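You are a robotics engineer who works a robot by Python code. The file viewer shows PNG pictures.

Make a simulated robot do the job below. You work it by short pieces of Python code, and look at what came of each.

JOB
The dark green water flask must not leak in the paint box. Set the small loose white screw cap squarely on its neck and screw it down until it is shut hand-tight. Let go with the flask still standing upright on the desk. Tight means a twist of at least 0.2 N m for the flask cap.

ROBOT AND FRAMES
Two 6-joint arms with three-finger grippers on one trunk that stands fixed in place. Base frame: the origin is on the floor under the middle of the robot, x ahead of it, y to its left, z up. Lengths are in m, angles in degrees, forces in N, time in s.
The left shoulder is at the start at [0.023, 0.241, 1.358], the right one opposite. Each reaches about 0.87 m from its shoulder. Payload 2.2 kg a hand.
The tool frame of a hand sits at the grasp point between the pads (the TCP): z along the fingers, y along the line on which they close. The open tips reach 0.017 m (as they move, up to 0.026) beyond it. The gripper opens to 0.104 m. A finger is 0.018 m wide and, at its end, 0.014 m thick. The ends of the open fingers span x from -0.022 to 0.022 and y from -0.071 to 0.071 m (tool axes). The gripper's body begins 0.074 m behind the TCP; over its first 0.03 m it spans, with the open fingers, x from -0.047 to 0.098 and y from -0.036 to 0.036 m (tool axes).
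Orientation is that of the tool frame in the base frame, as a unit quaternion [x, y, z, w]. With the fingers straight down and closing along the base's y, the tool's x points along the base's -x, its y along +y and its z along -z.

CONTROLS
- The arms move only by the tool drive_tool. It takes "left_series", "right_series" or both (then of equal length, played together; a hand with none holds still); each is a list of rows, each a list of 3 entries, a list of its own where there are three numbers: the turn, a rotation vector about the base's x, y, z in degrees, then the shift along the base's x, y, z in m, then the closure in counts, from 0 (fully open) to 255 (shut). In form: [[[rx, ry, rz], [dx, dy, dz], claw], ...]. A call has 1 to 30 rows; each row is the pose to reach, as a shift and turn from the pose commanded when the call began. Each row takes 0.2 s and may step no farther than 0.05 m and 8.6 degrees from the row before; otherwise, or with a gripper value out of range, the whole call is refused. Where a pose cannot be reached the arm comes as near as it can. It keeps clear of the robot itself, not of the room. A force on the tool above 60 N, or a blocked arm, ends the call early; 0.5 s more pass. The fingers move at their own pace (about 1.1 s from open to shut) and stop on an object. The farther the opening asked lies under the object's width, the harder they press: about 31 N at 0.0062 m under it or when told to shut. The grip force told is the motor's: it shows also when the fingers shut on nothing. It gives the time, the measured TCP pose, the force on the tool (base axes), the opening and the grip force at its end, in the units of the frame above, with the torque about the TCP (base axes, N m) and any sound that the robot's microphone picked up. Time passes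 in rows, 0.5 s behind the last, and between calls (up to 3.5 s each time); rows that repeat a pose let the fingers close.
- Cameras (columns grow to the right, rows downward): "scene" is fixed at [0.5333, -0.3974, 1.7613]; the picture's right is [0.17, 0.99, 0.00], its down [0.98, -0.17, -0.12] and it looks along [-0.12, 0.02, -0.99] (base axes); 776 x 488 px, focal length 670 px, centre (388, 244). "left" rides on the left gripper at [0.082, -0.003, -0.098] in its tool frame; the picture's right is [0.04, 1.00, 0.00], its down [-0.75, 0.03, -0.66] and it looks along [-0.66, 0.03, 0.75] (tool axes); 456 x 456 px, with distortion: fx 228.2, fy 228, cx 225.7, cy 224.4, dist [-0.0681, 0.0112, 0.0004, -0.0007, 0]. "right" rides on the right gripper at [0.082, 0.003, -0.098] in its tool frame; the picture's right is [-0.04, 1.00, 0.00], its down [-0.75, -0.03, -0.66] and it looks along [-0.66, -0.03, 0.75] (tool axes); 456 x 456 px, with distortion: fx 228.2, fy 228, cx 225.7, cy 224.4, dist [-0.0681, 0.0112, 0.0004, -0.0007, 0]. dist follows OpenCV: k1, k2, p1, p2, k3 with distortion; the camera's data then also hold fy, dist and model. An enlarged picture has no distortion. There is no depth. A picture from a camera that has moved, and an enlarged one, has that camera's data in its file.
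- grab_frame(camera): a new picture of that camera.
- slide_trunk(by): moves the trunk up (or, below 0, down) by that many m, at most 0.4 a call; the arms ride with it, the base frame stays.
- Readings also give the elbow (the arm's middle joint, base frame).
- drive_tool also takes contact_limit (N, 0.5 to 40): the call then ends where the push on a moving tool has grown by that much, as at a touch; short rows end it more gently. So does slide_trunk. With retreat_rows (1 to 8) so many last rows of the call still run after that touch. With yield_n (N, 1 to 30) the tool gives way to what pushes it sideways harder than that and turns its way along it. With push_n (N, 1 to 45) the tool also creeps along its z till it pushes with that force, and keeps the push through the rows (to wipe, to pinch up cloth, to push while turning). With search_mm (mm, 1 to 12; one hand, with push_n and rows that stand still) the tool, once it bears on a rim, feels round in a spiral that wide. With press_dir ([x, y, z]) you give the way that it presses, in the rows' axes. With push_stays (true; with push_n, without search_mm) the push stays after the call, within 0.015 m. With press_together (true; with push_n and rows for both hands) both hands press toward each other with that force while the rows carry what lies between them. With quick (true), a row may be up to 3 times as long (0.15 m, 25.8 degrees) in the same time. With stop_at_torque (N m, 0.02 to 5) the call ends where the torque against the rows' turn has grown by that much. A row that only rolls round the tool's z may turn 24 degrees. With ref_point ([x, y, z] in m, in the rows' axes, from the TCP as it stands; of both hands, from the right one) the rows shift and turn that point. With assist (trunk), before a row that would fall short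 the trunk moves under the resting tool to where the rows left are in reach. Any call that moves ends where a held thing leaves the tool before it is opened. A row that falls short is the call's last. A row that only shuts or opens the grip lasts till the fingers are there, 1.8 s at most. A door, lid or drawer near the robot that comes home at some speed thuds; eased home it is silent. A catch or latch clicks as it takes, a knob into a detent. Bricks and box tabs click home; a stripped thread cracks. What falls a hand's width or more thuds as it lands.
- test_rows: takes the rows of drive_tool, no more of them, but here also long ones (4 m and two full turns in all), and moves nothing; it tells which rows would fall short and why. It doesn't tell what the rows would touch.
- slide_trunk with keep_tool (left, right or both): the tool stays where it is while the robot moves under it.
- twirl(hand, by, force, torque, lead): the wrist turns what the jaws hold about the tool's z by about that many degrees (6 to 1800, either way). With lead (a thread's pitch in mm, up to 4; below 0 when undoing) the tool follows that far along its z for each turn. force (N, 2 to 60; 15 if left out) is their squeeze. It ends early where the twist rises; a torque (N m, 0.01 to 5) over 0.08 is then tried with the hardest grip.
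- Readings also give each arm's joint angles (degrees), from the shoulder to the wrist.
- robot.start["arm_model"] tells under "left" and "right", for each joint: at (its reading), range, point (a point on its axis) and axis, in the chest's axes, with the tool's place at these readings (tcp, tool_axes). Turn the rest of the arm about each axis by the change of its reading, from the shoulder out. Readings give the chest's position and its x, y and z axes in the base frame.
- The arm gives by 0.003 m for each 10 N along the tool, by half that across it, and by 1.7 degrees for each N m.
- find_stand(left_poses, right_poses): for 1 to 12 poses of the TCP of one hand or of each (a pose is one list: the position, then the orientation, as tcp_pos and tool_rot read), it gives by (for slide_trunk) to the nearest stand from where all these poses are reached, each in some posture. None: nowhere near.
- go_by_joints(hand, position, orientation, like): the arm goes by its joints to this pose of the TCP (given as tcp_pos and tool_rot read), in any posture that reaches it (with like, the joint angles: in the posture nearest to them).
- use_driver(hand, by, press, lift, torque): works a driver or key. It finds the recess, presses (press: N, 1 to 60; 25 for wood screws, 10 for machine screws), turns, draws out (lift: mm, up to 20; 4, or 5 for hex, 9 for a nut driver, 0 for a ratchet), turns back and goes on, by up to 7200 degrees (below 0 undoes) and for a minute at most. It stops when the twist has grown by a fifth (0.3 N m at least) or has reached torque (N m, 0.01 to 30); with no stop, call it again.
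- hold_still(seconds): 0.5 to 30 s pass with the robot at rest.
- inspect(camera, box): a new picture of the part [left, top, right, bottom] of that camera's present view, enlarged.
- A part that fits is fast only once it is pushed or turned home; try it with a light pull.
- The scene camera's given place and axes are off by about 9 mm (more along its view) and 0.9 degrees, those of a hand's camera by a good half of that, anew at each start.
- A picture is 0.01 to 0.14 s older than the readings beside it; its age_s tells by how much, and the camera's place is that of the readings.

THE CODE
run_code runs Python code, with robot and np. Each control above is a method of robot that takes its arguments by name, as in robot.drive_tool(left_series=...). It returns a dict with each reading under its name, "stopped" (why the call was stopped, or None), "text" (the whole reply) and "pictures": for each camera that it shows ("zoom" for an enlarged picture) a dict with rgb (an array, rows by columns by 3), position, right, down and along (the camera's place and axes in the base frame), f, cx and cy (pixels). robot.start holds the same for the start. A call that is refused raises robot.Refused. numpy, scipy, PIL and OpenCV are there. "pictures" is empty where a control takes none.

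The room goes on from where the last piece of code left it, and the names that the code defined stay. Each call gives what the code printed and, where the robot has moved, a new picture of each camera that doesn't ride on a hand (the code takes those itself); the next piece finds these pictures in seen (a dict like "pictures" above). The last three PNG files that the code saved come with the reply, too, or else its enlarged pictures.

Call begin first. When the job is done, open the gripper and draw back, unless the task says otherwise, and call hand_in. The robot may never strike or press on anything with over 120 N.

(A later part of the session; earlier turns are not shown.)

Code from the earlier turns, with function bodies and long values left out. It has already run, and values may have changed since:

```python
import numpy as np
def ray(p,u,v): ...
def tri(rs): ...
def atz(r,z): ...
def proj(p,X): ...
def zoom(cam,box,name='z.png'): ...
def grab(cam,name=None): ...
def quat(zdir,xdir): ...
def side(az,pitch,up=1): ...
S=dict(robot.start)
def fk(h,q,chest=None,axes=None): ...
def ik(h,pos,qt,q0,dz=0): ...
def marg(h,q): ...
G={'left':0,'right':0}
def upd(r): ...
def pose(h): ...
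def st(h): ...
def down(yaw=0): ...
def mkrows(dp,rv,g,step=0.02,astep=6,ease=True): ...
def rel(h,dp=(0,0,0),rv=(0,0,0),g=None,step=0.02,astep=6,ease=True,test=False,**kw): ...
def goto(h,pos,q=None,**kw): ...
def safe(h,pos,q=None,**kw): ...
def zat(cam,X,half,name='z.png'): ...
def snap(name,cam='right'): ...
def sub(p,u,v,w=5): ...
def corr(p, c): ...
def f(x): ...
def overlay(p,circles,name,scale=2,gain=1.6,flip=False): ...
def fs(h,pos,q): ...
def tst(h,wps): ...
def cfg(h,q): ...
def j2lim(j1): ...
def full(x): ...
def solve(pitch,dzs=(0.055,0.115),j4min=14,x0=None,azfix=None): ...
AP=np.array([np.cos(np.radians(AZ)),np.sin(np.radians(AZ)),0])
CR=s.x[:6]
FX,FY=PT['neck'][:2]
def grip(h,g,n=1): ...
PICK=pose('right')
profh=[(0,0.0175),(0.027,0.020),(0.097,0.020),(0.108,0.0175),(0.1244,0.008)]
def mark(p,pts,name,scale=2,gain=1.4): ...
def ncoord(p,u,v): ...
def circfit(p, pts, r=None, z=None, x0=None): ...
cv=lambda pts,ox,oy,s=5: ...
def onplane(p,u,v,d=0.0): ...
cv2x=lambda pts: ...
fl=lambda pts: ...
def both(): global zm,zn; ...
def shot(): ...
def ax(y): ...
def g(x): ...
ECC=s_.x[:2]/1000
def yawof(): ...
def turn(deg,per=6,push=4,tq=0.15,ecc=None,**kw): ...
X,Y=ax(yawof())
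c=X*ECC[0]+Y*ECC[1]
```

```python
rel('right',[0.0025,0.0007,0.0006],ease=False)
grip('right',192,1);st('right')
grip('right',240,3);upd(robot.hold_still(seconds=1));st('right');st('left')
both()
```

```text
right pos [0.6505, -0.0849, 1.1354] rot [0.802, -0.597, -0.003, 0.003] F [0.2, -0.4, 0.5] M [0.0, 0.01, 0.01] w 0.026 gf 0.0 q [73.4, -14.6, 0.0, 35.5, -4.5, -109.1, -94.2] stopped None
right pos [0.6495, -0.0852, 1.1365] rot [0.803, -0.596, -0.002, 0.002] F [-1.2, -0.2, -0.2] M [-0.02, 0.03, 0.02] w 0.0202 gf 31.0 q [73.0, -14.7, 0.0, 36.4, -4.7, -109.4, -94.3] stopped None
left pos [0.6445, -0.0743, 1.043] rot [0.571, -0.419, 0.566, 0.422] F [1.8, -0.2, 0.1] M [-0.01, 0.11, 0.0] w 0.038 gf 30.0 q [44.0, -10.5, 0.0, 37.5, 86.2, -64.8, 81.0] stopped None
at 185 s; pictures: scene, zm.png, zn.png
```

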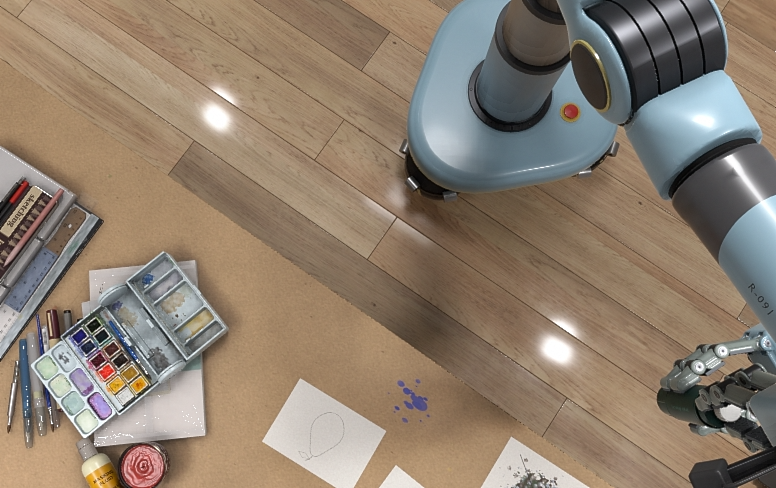

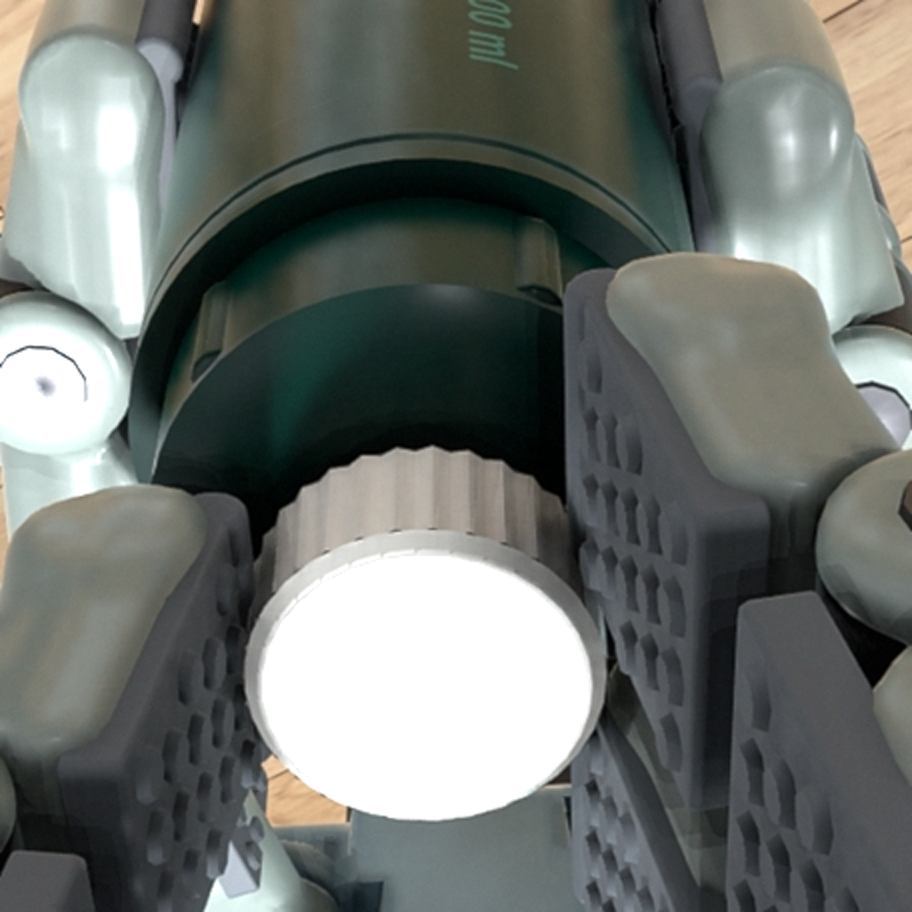

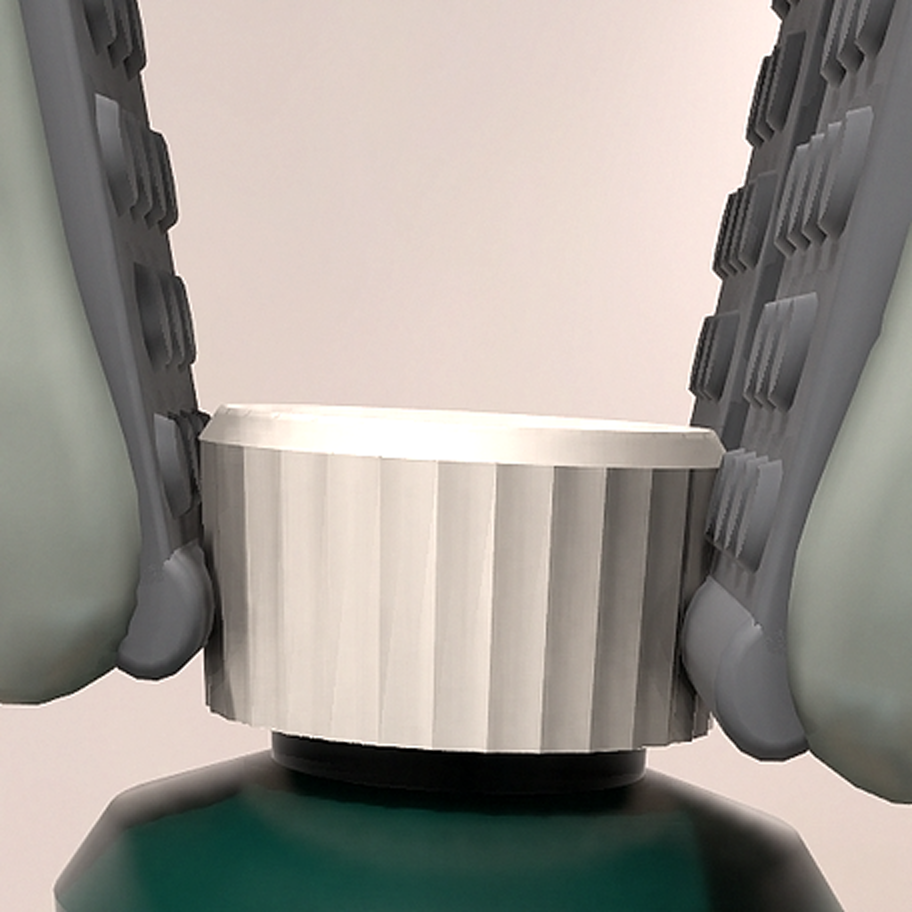

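```python
ECC=np.array([0.0,0.0012])
r=turn(100,per=3.5,push=2,tq=0.14)
upd(robot.hold_still(seconds=1));st('right');st('left')
both()
```

```text
yaw 65.1
right pos [0.6489, -0.0867, 1.1366] rot [-0.538, 0.843, 0.001, -0.001] F [1.5, -0.4, 0.3] M [-0.04, -0.01, 0.05] w 0.0202 gf 30.4 q [72.2, -14.6, 0.0, 37.8, -4.8, -109.9, -52.9] stopped stopped in row 13 (right hand): the torque grew by the amount asked; the commanded pose is now the measured one
left pos [0.6437, -0.0747, 1.043] rot [0.571, -0.422, 0.563, 0.423] F [0.3, -0.9, 0.0] M [-0.02, 0.01, -0.04] w 0.038 gf 30.0 q [44.1, -10.5, 0.0, 37.5, 85.7, -65.1, 81.3] stopped stopped in row 13 (right hand): the torque grew by the amount asked; the commanded pose is now the measured one
["right joints allow a turn about the tool's z of: [220.0, -120.0]", 'stopped in row 13 (right hand): the torque grew by the amount asked; the commanded pose is now the measured one']
right pos [0.6487, -0.0875, 1.1344] rot [-0.539, 0.842, 0.001, -0.001] F [-0.9, 0.4, -0.2] M [-0.03, 0.02, 0.07] w 0.0202 gf 31.4 q [72.3, -14.6, 0.0, 37.5, -4.7, -109.8, -52.9] stopped None
left pos [0.644, -0.0744, 1.0424] rot [0.571, -0.421, 0.564, 0.422] F [-0.2, -0.2, -0.2] M [0.02, 0.03, -0.03] w 0.038 gf 30.1 q [44.2, -10.5, 0.0, 37.2, 85.8, -65.1, 81.2] stopped None
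at 189 s; pictures: scene, zm.png, zn.png
```

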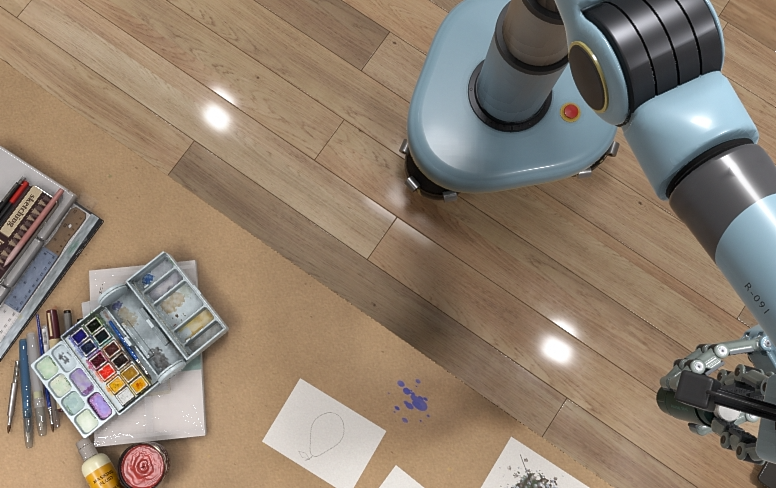

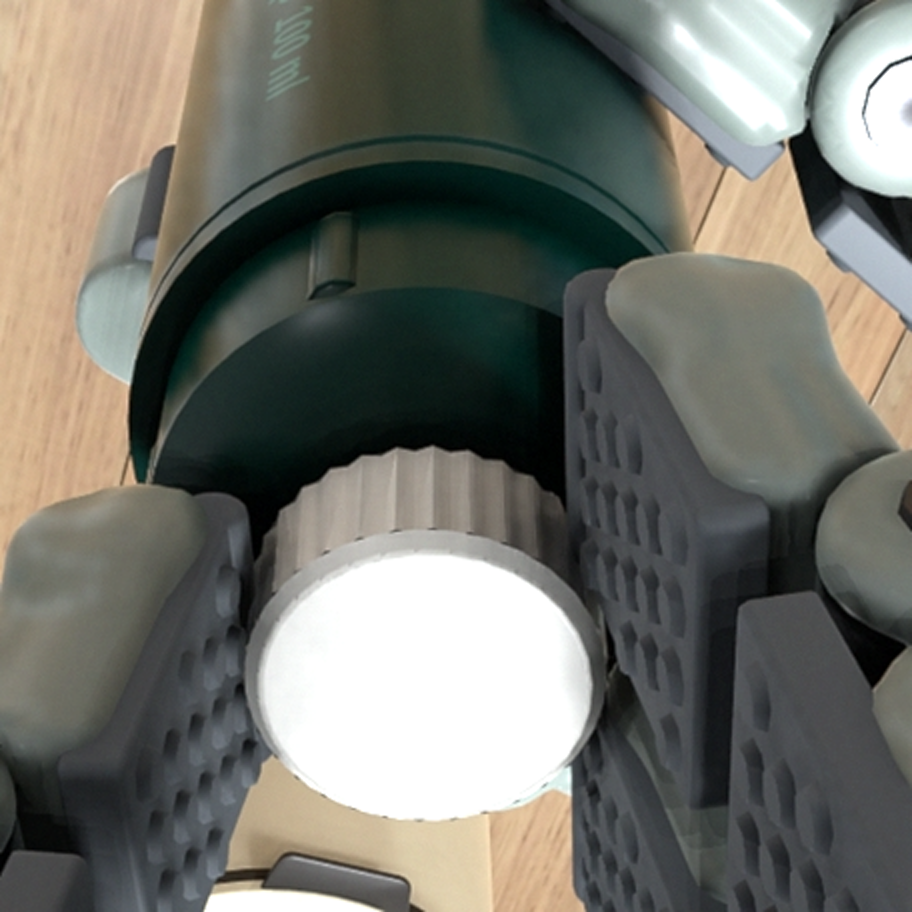

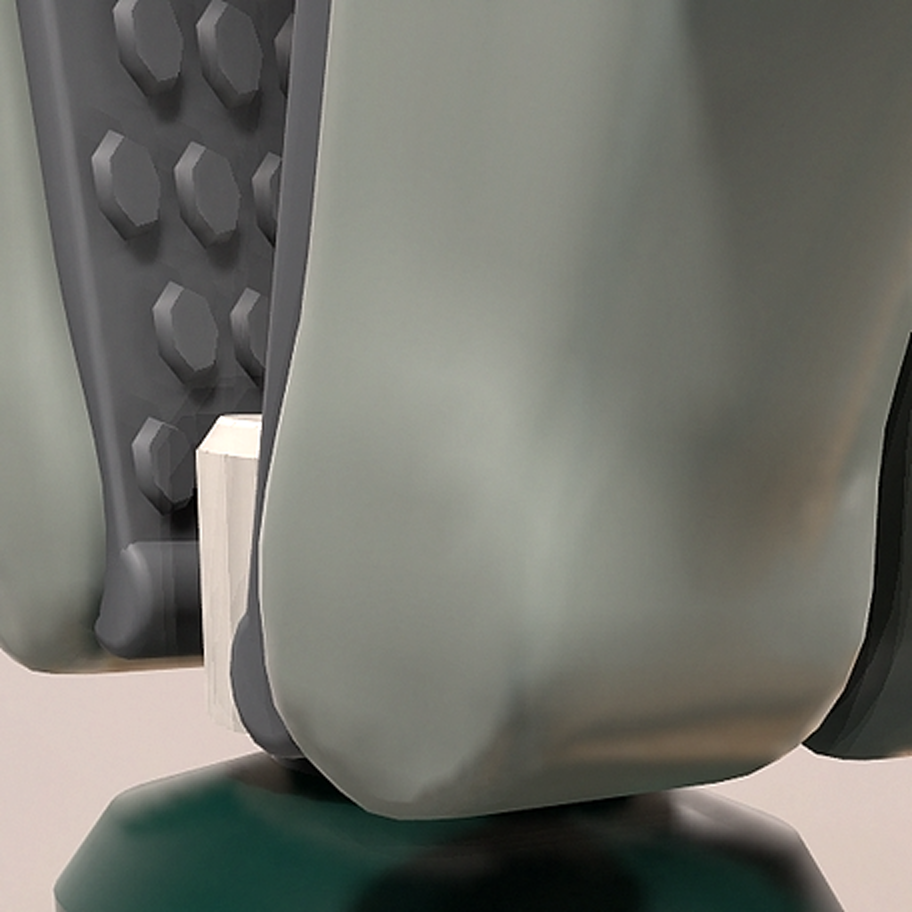

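```python
def step(deg):
    X,Y=ax(yawof());c=X*ECC[0]+Y*ECC[1]
    rows=[[[0,0,-deg],[0,0,0],G['right']]]*4
    r=upd(robot.drive_tool(right_series=rows,ref_point=[float(c[0]),float(c[1]),-0.015]))
    ms=[(r['right_moment'][2],r['left_moment'][2])]
    for i in range(2):
        h=upd(robot.hold_still(seconds=0.5));ms.append((h['right_moment'][2],h['left_moment'][2]))
    m=np.mean(ms,0)
    print('yaw',round(yawof(),1),'Mz R,L',m.round(3),ms,'F',S['right_contact_force'],'w',S['right_gripper_width'],[l for l in r['text'].split('\n') if not l.startswith(('left_','right','chest','trunk','time'))])
    return m
for i in range(8):
    m=step(2)
    if m[0]>=0.29: break
both()
```

```text
yaw 63.4 Mz R,L [ 0.173 -0.157] [(0.17, -0.13), (0.18, -0.17), (0.17, -0.17)] F [-0.2, 0.4, 0.8] w 0.0202 []
yaw 61.9 Mz R,L [ 0.19  -0.187] [(0.2, -0.18), (0.19, -0.19), (0.18, -0.19)] F [-0.2, -1.0, 1.1] w 0.0202 []
yaw 59.7 Mz R,L [ 0.233 -0.213] [(0.24, -0.21), (0.22, -0.22), (0.24, -0.21)] F [-1.4, -0.6, -0.2] w 0.0202 []
yaw 57.6 Mz R,L [ 0.253 -0.227] [(0.28, -0.23), (0.24, -0.2), (0.24, -0.25)] F [-0.3, -0.4, 1.5] w 0.0202 []
yaw 55.9 Mz R,L [ 0.253 -0.27 ] [(0.25, -0.29), (0.23, -0.25), (0.28, -0.27)] F [0.1, -0.5, 1.1] w 0.0202 []
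yaw 53.7 Mz R,L [ 0.29  -0.313] [(0.32, -0.3), (0.3, -0.31), (0.25, -0.33)] F [0.7, 1.7, 0.0] w 0.0202 []
at 201 s; pictures: scene, zm.png, zn.png
```

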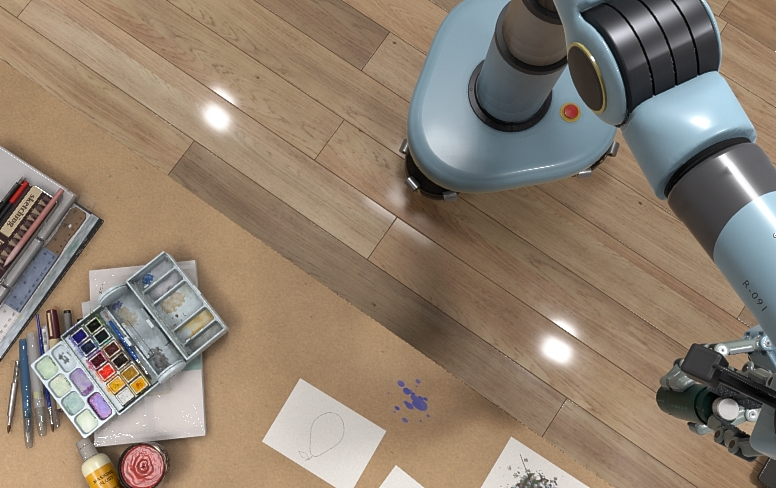

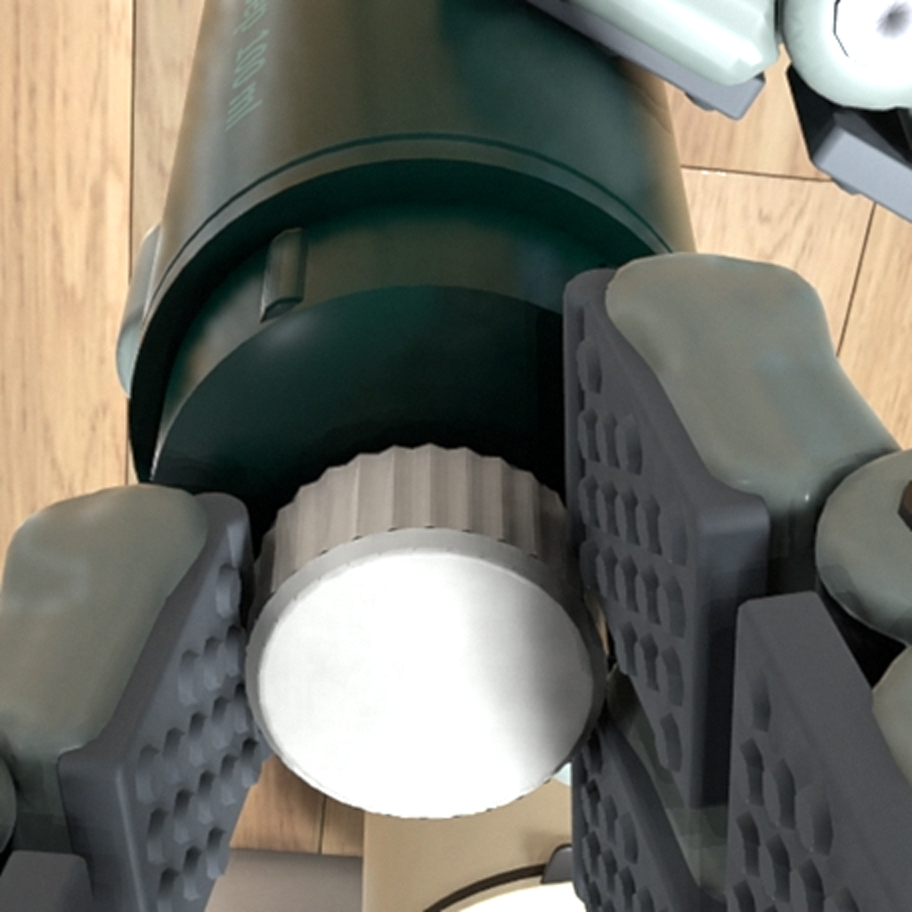

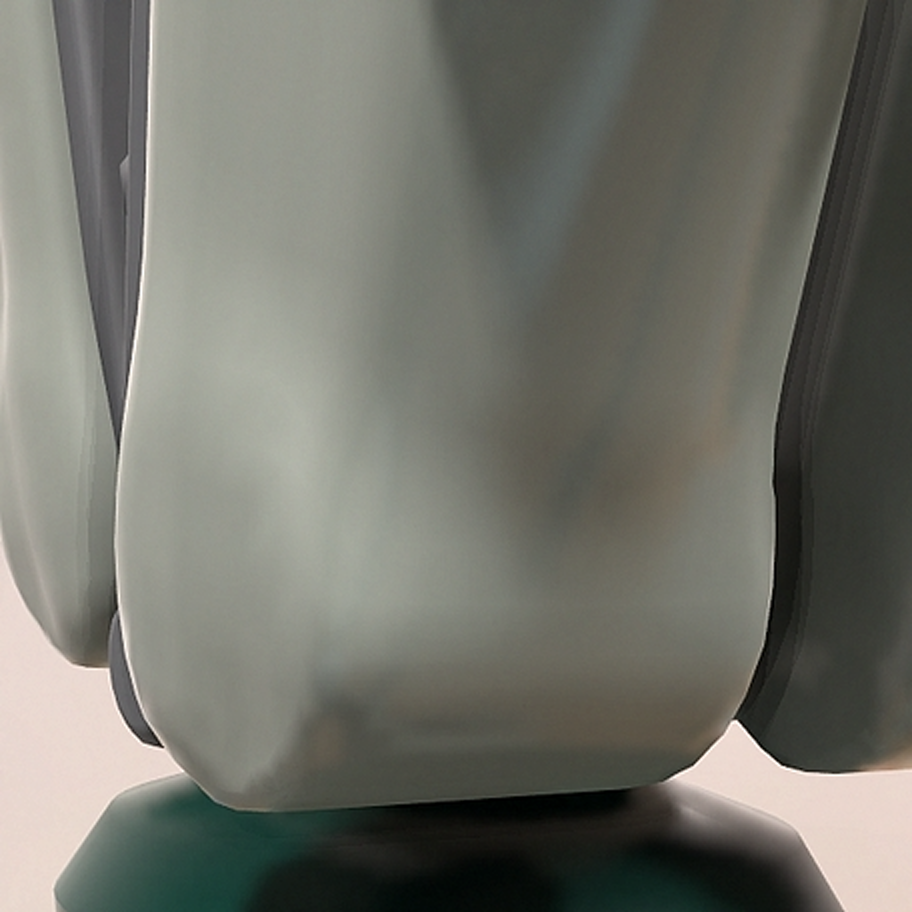

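```python
upd(robot.hold_still(seconds=2));st('right');st('left')
grip('right',125,4);st('right');st('left')
rel('right',rv=[0,0,107-yawof()],astep=8,contact_limit=4);upd(robot.hold_still(seconds=0.5));st('right');st('left')
both();l11=snap('l11','left')
```

```text
right pos [0.6477, -0.0887, 1.1355] rot [-0.452, 0.892, -0.001, 0.002] F [2.4, 1.6, 0.2] M [0.02, -0.04, 0.28] w 0.0202 gf 31.1 q [71.5, -14.7, 0.0, 39.1, -5.1, -110.3, -41.6] stopped None
left pos [0.6441, -0.0738, 1.0436] rot [0.569, -0.425, 0.561, 0.424] F [-1.0, -1.5, 0.5] M [0.05, -0.06, -0.33] w 0.038 gf 29.9 q [44.5, -10.5, 0.0, 36.8, 85.9, -65.5, 80.8] stopped None
right pos [0.6474, -0.0885, 1.1358] rot [-0.448, 0.894, 0.0, 0.001] F [0.2, 0.3, 0.3] M [-0.04, -0.01, 0.02] w 0.0524 gf 0.1 q [71.5, -14.7, 0.0, 39.2, -5.1, -110.4, -41.1] stopped None
left pos [0.643, -0.0742, 1.0424] rot [0.571, -0.421, 0.564, 0.422] F [0.7, 0.1, 0.8] M [0.0, 0.04, 0.0] w 0.038 gf 29.7 q [44.1, -10.5, 0.0, 37.4, 85.9, -65.0, 81.1] stopped None
right pos [0.6484, -0.0859, 1.1339] rot [0.802, -0.597, -0.003, 0.003] F [0.0, -0.2, 0.3] M [-0.01, -0.01, -0.01] w 0.0524 gf 0.0 q [72.4, -14.6, 0.0, 37.3, -4.8, -109.8, -94.4] stopped None
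left pos [0.643, -0.0742, 1.0424] rot [0.571, -0.421, 0.564, 0.422] F [0.6, 0.3, 0.1] M [0.02, 0.02, -0.01] w 0.038 gf 30.1 q [44.1, -10.5, 0.0, 37.4, 85.9, -65.0, 81.1] stopped None
at 207 s; pictures: scene, zm.png, zn.png, l11.png
```

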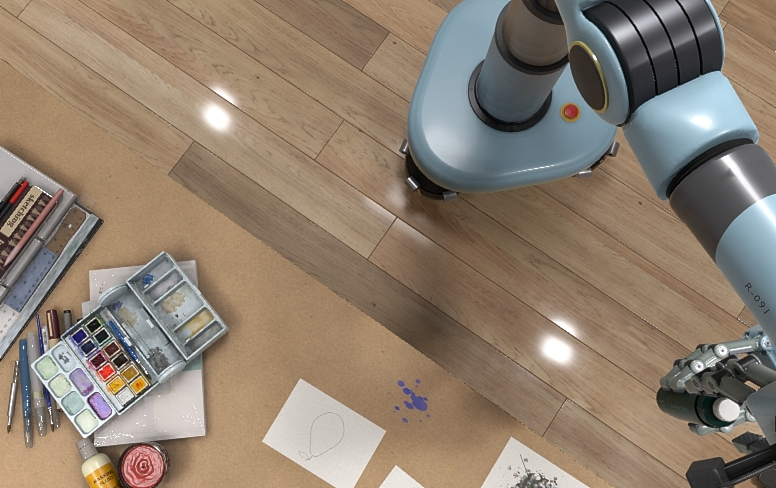

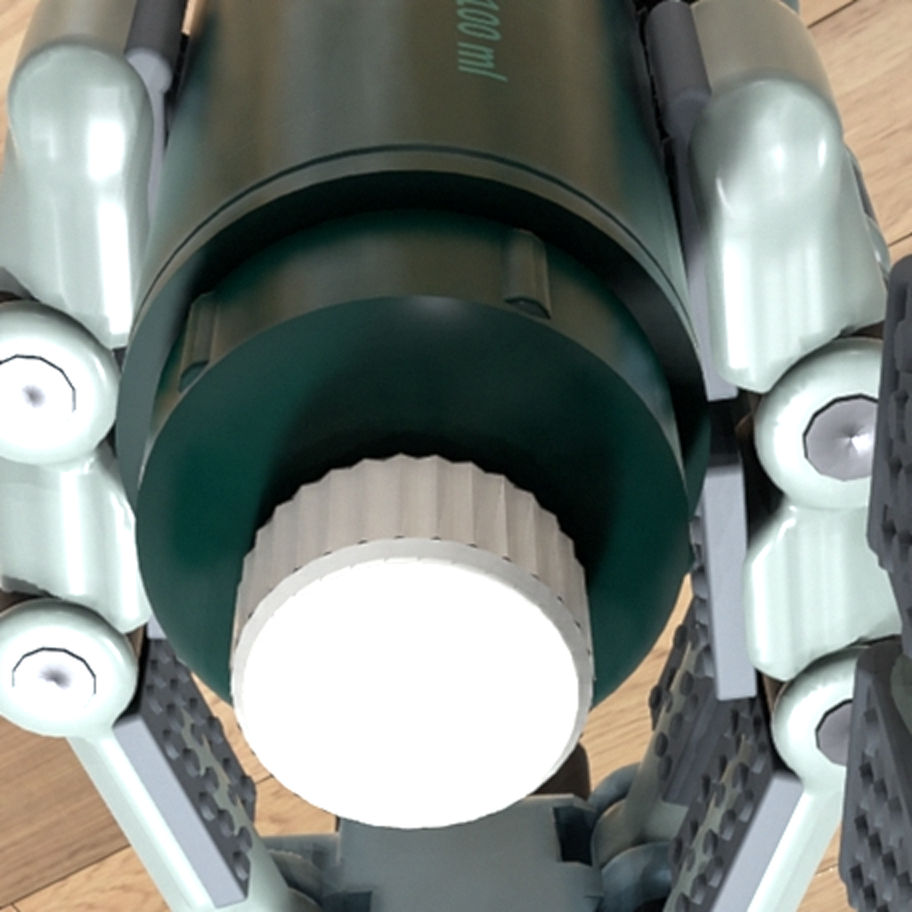

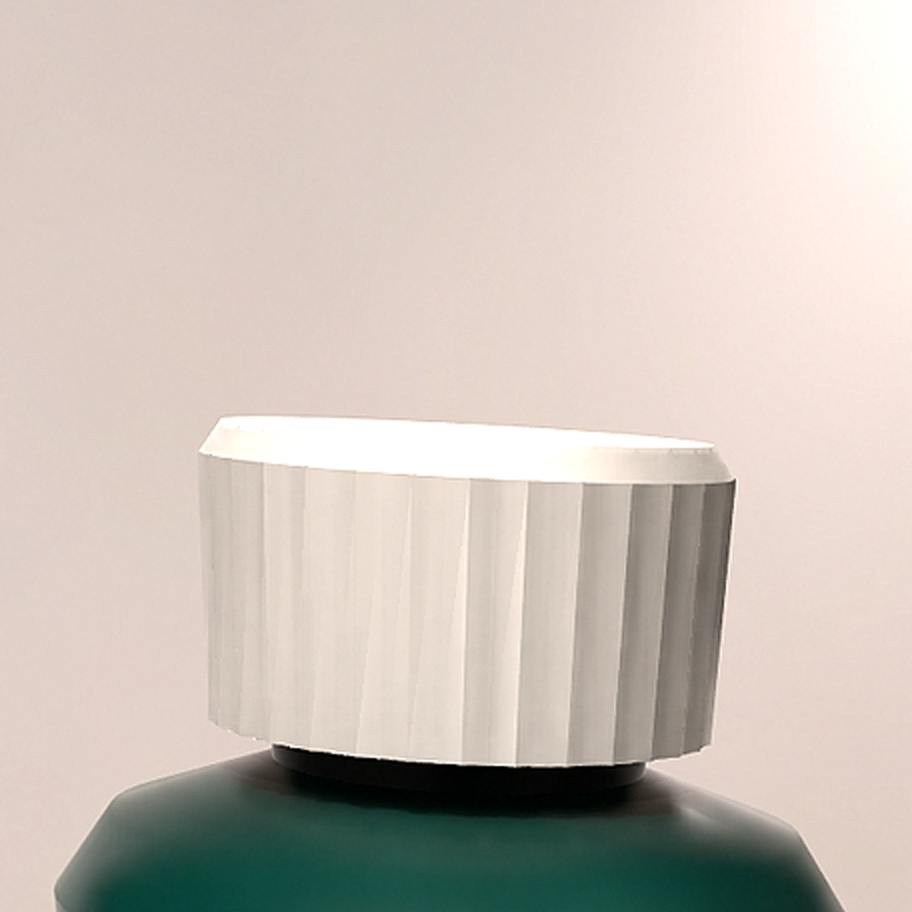

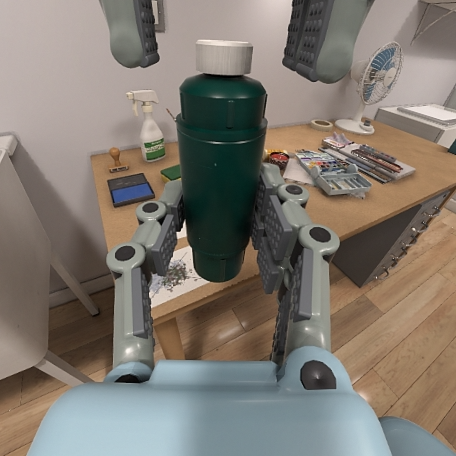

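```python
grip('right',115)
p,_=pose('right')
rel('right',[0,0,1.094-p[2]],step=0.008,contact_limit=3);st('right')
l12=snap('l12','left')
grip('right',143);grip('right',175,3);upd(robot.hold_still(seconds=0.5));st('right');st('left')
l13=snap('l13','left');r13=snap('r13')
```

```text
right pos [0.6469, -0.0862, 1.0942] rot [0.805, -0.594, -0.003, 0.002] F [-0.4, -0.6, 1.2] M [-0.04, 0.0, 0.02] w 0.0575 gf 0.0 q [69.1, -14.6, 0.0, 36.5, -5.5, -105.9, -95.1] stopped None
right pos [0.6487, -0.0868, 1.0944] rot [0.805, -0.593, 0.001, 0.0] F [1.3, 0.1, 0.1] M [-0.02, -0.04, -0.05] w 0.0391 gf 30.3 q [68.5, -14.7, 0.0, 37.9, -5.8, -106.1, -95.3] stopped None
left pos [0.6429, -0.0741, 1.0425] rot [0.571, -0.421, 0.564, 0.422] F [-1.0, 0.2, -0.2] M [0.0, -0.01, -0.03] w 0.038 gf 29.8 q [44.1, -10.5, 0.0, 37.4, 85.9, -65.0, 81.1] stopped None
at 212 s; pictures: scene, l12.png, l13.png, r13.png
```

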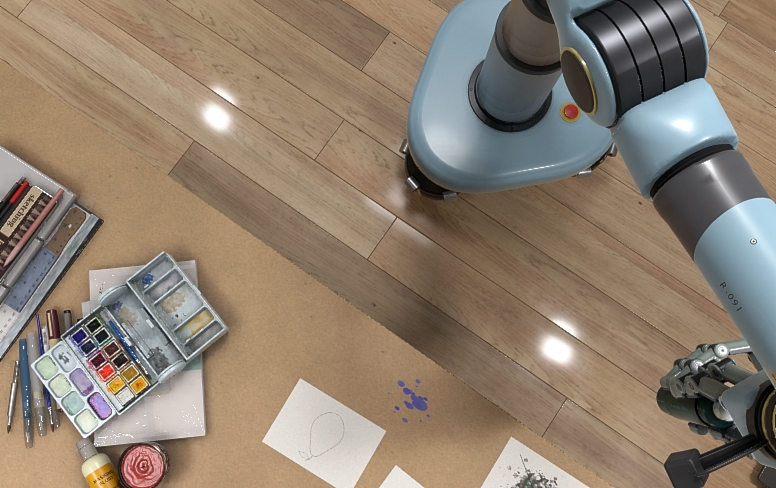

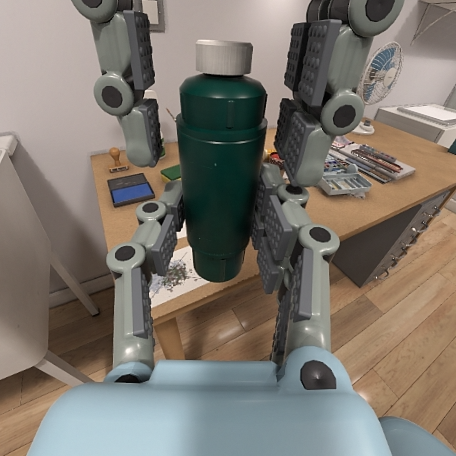

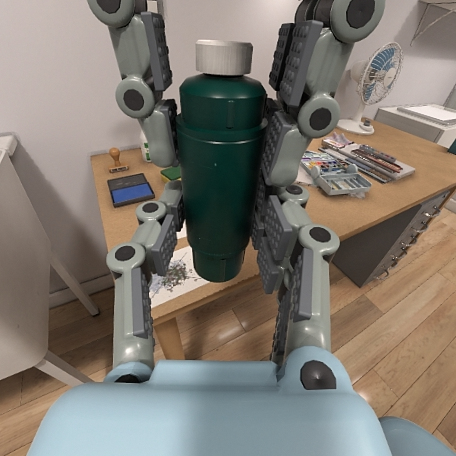

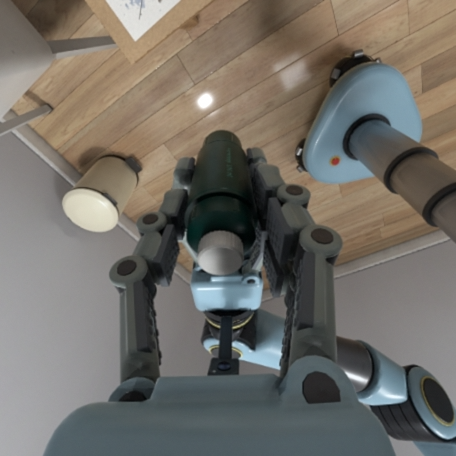

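```python
grip('left',90,4);st('left');st('right')
rel('left',-0.09*AP,step=0.015,contact_limit=4);st('left')
l14=snap('l14','left')
safe('right',[0.56,-0.39,0.93],down(107),step=0.02)
safe('right',[FX,FY,0.866],down(107),step=0.012);upd(robot.hold_still(seconds=1));st('right')
r14=snap('r14')
p,Rc=pose('right');print(Rc.apply([0,0,1]))
zf2=zat('right',p+[0,0,-0.015],80,'zf.png')
z0=p[2]-0.0934
overlay(corr(zf2,CR),[((p[0],p[1],z0+z),r) for z,r in profh[:4]],'o1.png',flip=True)
```

```text
left pos [0.6435, -0.0741, 1.0428] rot [0.57, -0.422, 0.564, 0.423] F [0.5, 0.4, 0.5] M [0.0, 0.0, 0.01] w 0.0672 gf 0.1 q [44.3, -10.5, 0.0, 37.1, 85.9, -65.0, 81.0] stopped None
right pos [0.6485, -0.0868, 1.0942] rot [0.805, -0.593, 0.0, 0.0] F [0.3, 0.1, -0.4] M [0.01, -0.01, 0.04] w 0.0391 gf 29.8 q [68.5, -14.7, 0.0, 37.8, -5.8, -106.2, -95.2] stopped None
left pos [0.6183, 0.0125, 1.0436] rot [0.571, -0.421, 0.564, 0.423] F [0.6, -0.5, -0.5] M [0.02, -0.02, 0.01] w 0.0672 gf 0.0 q [34.7, -2.7, 0.0, 55.3, 87.6, -71.7, 89.9] stopped None
right pos [0.5496, -0.4064, 0.8676] rot [0.803, -0.596, -0.001, -0.001] F [-0.5, 0.1, 0.6] M [0.01, -0.01, 0.02] w 0.0391 gf 30.2 q [36.3, 17.5, 0.0, 55.2, 14.3, -92.1, -116.8] stopped None
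[-0.0004  0.0028 -1.    ]
at 227 s; pictures: scene, r14.png, zf.png, o1.png
```

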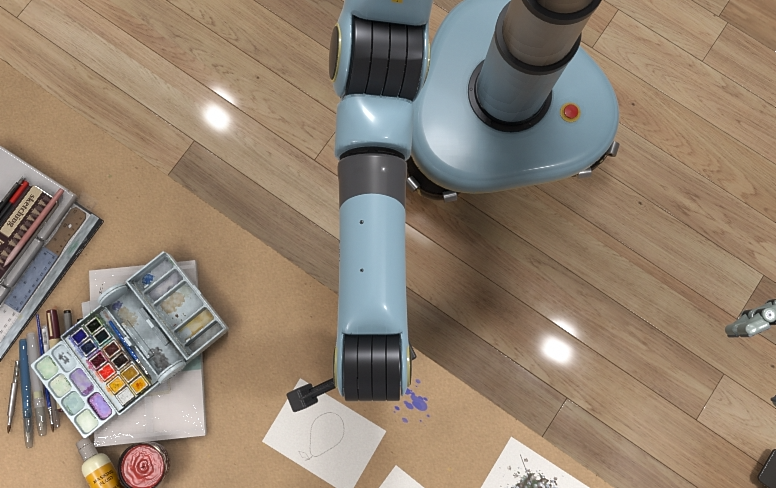

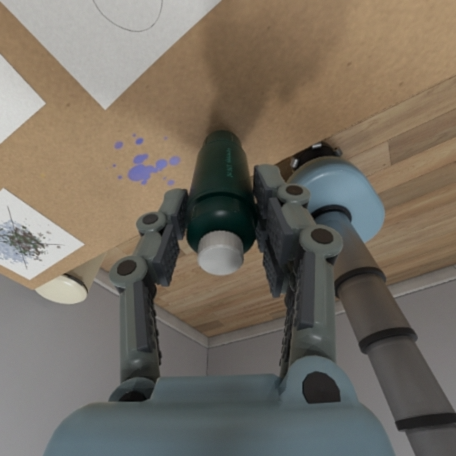

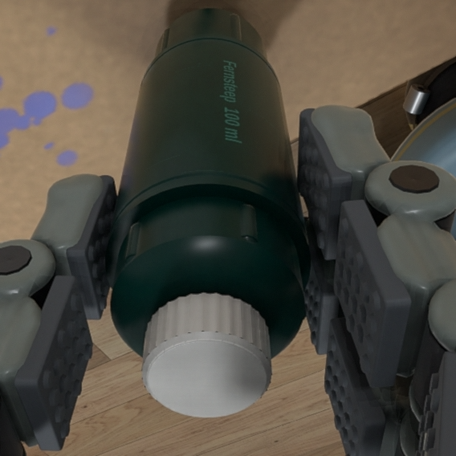

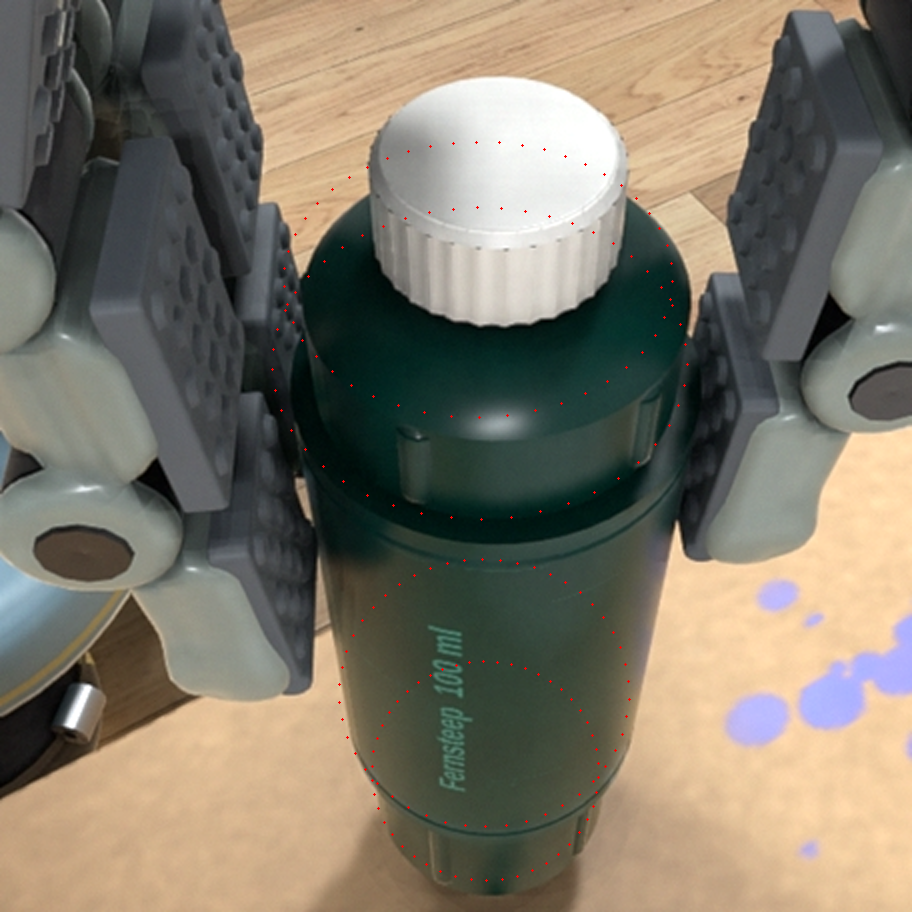

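```python
rel('right',[0,0,-0.024],step=0.0008,ease=False,contact_limit=5);upd(robot.hold_still(seconds=1));st('right')
print(PICK[0])
r15=snap('r15')
```

```text
STOPPED stopped in row 20 (right hand): the force on the tool changed by as much as was asked; the commanded pose now lies on the row's line, as far along as the tool got
right pos [0.5507, -0.406, 0.8536] rot [0.803, -0.596, 0.0, -0.001] F [0.5, 0.5, 2.2] M [-0.04, -0.09, 0.0] w 0.0391 gf 29.9 q [36.5, 17.2, 0.0, 52.5, 14.0, -89.5, -117.2] stopped None
[ 0.549  -0.4063  0.8506]
at 232 s; pictures: scene, r15.png
```

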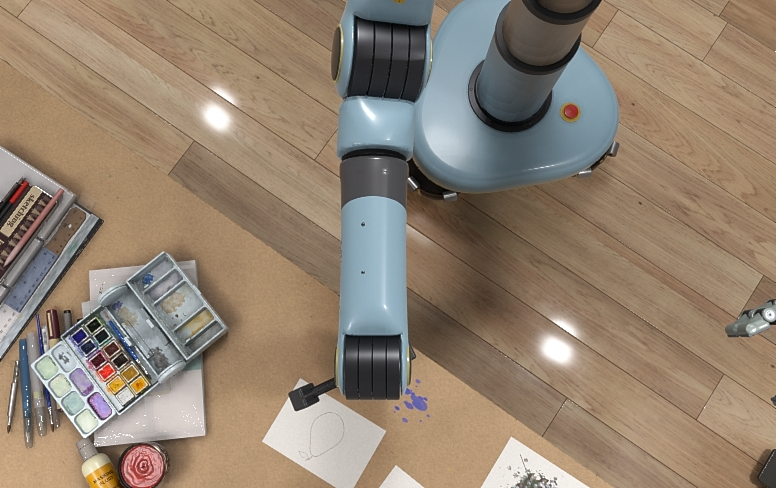

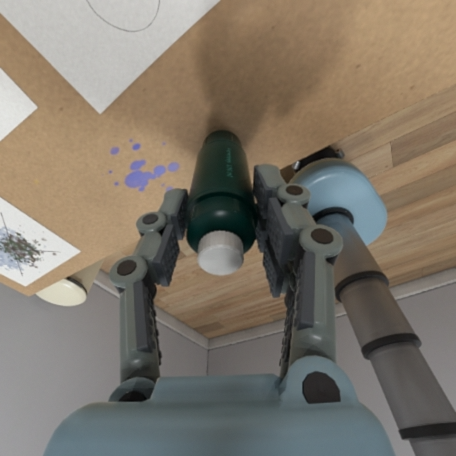

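```python
rel('right',[0,0,-0.004],step=0.0004,ease=False,contact_limit=4);upd(robot.hold_still(seconds=0.5));st('right')
assert S['stopped'] is None and S['right_tcp_pos'][2]>0.850 and S['right_contact_force'][2]>0.5
rows=[[[0,0,0],[0,0,0],g] for g in (165,160,156,152,148,144,140,135,130,120,105,90)]
G['right']=90
r=upd(robot.drive_tool(right_series=rows));upd(robot.hold_still(seconds=1));st('right');print([l for l in r['text'].split('\n') if not l.startswith(('left_','right','chest','trunk','time'))])
r16=snap('r16')
```

```text
STOPPED stopped in row 8 (right hand): the force on the tool changed by as much as was asked; the commanded pose now lies on the row's line, as far along as the tool got
right pos [0.5509, -0.4061, 0.8536] rot [0.803, -0.596, -0.001, -0.001] F [0.5, -0.1, 2.5] M [0.03, 0.01, 0.01] w 0.0391 gf 29.8 q [36.8, 17.2, 0.0, 52.1, 13.9, -89.5, -117.3] stopped None
right pos [0.5511, -0.4055, 0.8534] rot [0.803, -0.596, -0.001, 0.0] F [-0.1, 0.1, 0.9] M [0.01, 0.02, 0.01] w 0.0674 gf 0.0 q [36.9, 17.1, 0.0, 51.9, 13.8, -89.6, -117.3] stopped None
[]
at 239 s; pictures: scene, r16.png
```

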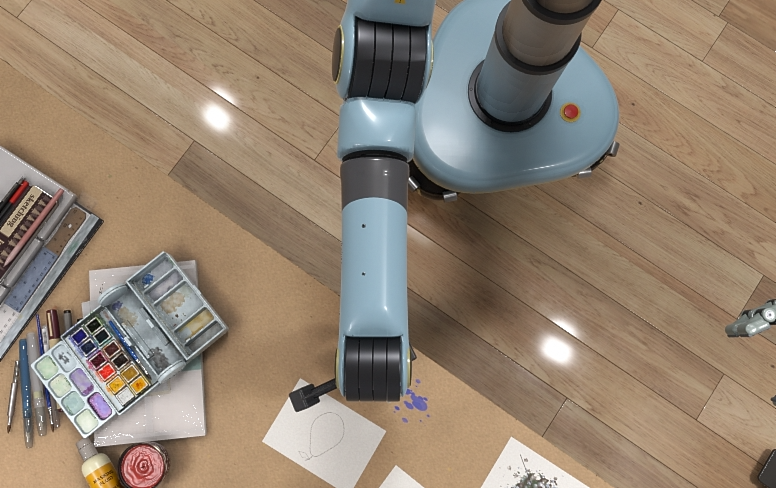

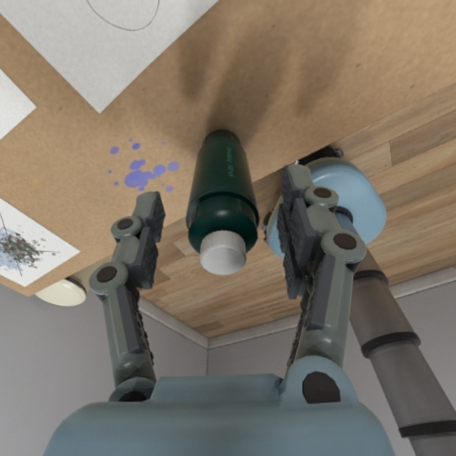

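```python
rel('right',[0,0,0.09],step=0.015,contact_limit=4)
G['right']=0
safe('right',[0.55,-0.27,0.95],down(107),step=0.02)
safe('right',[0.50,-0.25,0.90],down(-70),step=0.02,astep=8.5) if False else None
safe('right',[0.53,-0.25,0.92],down(20),step=0.02,astep=8)
safe('right',[0.51,-0.25,0.90],down(-70),step=0.02,astep=8)
grip('left',0)
upd(robot.hold_still(seconds=2));st('right');st('left')
r17=snap('r17')
zz=zat('right',[FX,FY,0.83],62,'zz.png')
overlay(corr(zz,CR),[],'zz.png',flip=True,gain=1.3)
zs=zoom('scene',[270,290,430,400],'zs.png')
```

```text
right pos [0.5083, -0.2496, 0.8993] rot [0.571, 0.821, -0.003, -0.001] F [0.2, -0.2, 0.3] M [-0.02, -0.04, 0.01] w 0.1042 gf 0.0 q [25.9, 1.0, 0.0, 81.7, 0.8, -107.1, 69.5] stopped None
left pos [0.6183, 0.0124, 1.0434] rot [0.571, -0.421, 0.565, 0.422] F [0.8, -0.4, 0.1] M [-0.01, 0.0, -0.02] w 0.1041 gf 0.0 q [34.8, -2.7, 0.0, 55.2, 87.6, -71.7, 89.9] stopped None
at 256 s; pictures: scene, r17.png, zz.png, zs.png
```

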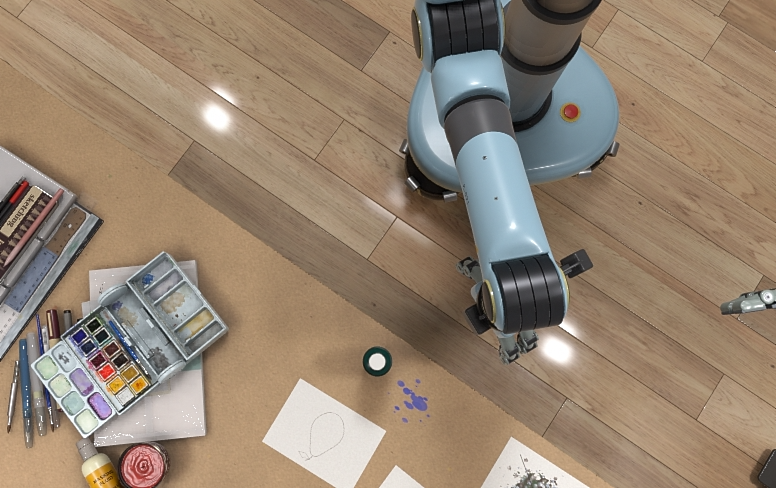

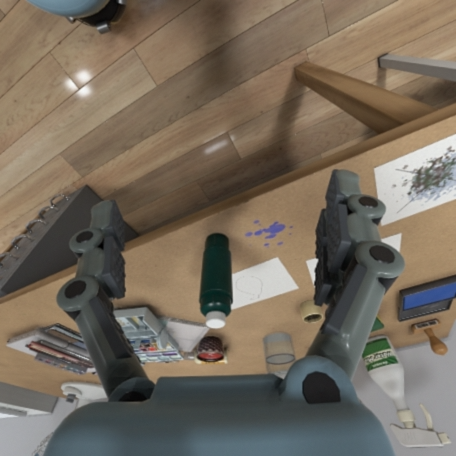

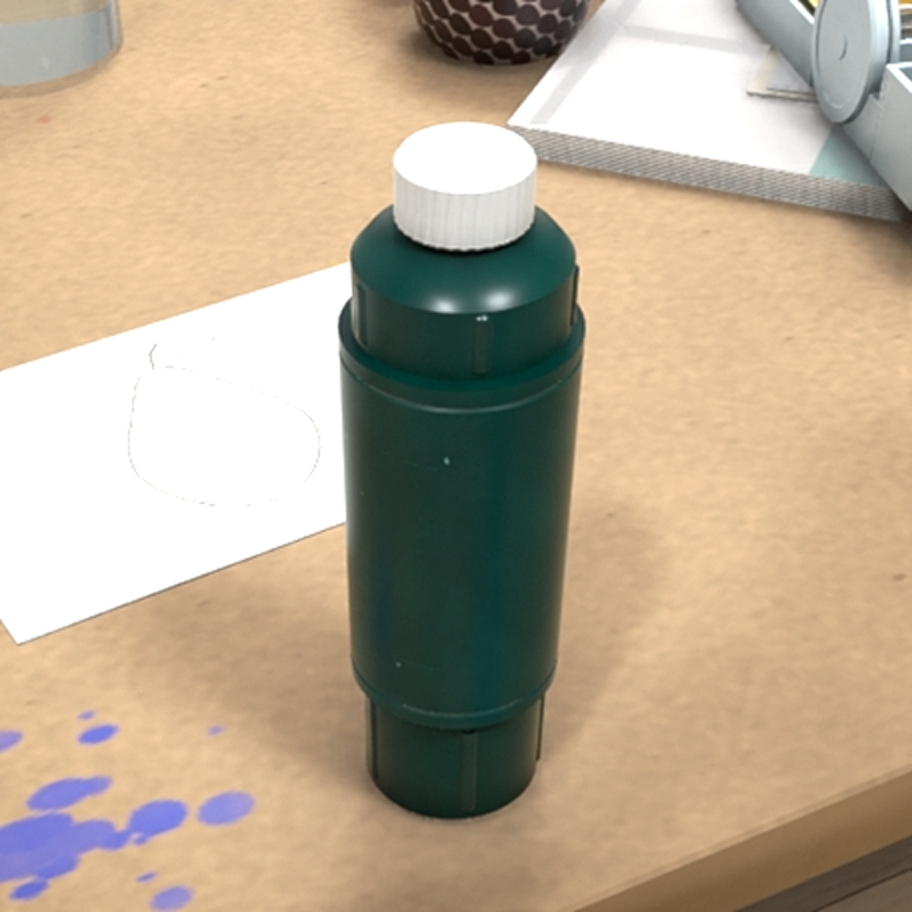

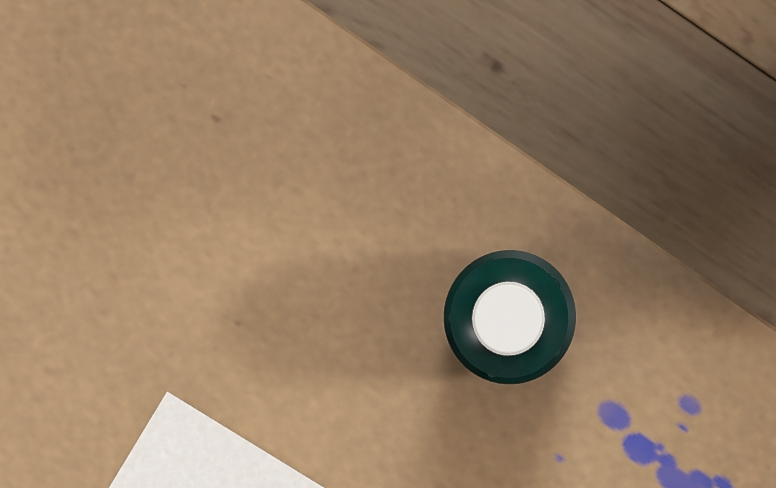

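Request:
hand_in()

```text
Handed in.
```

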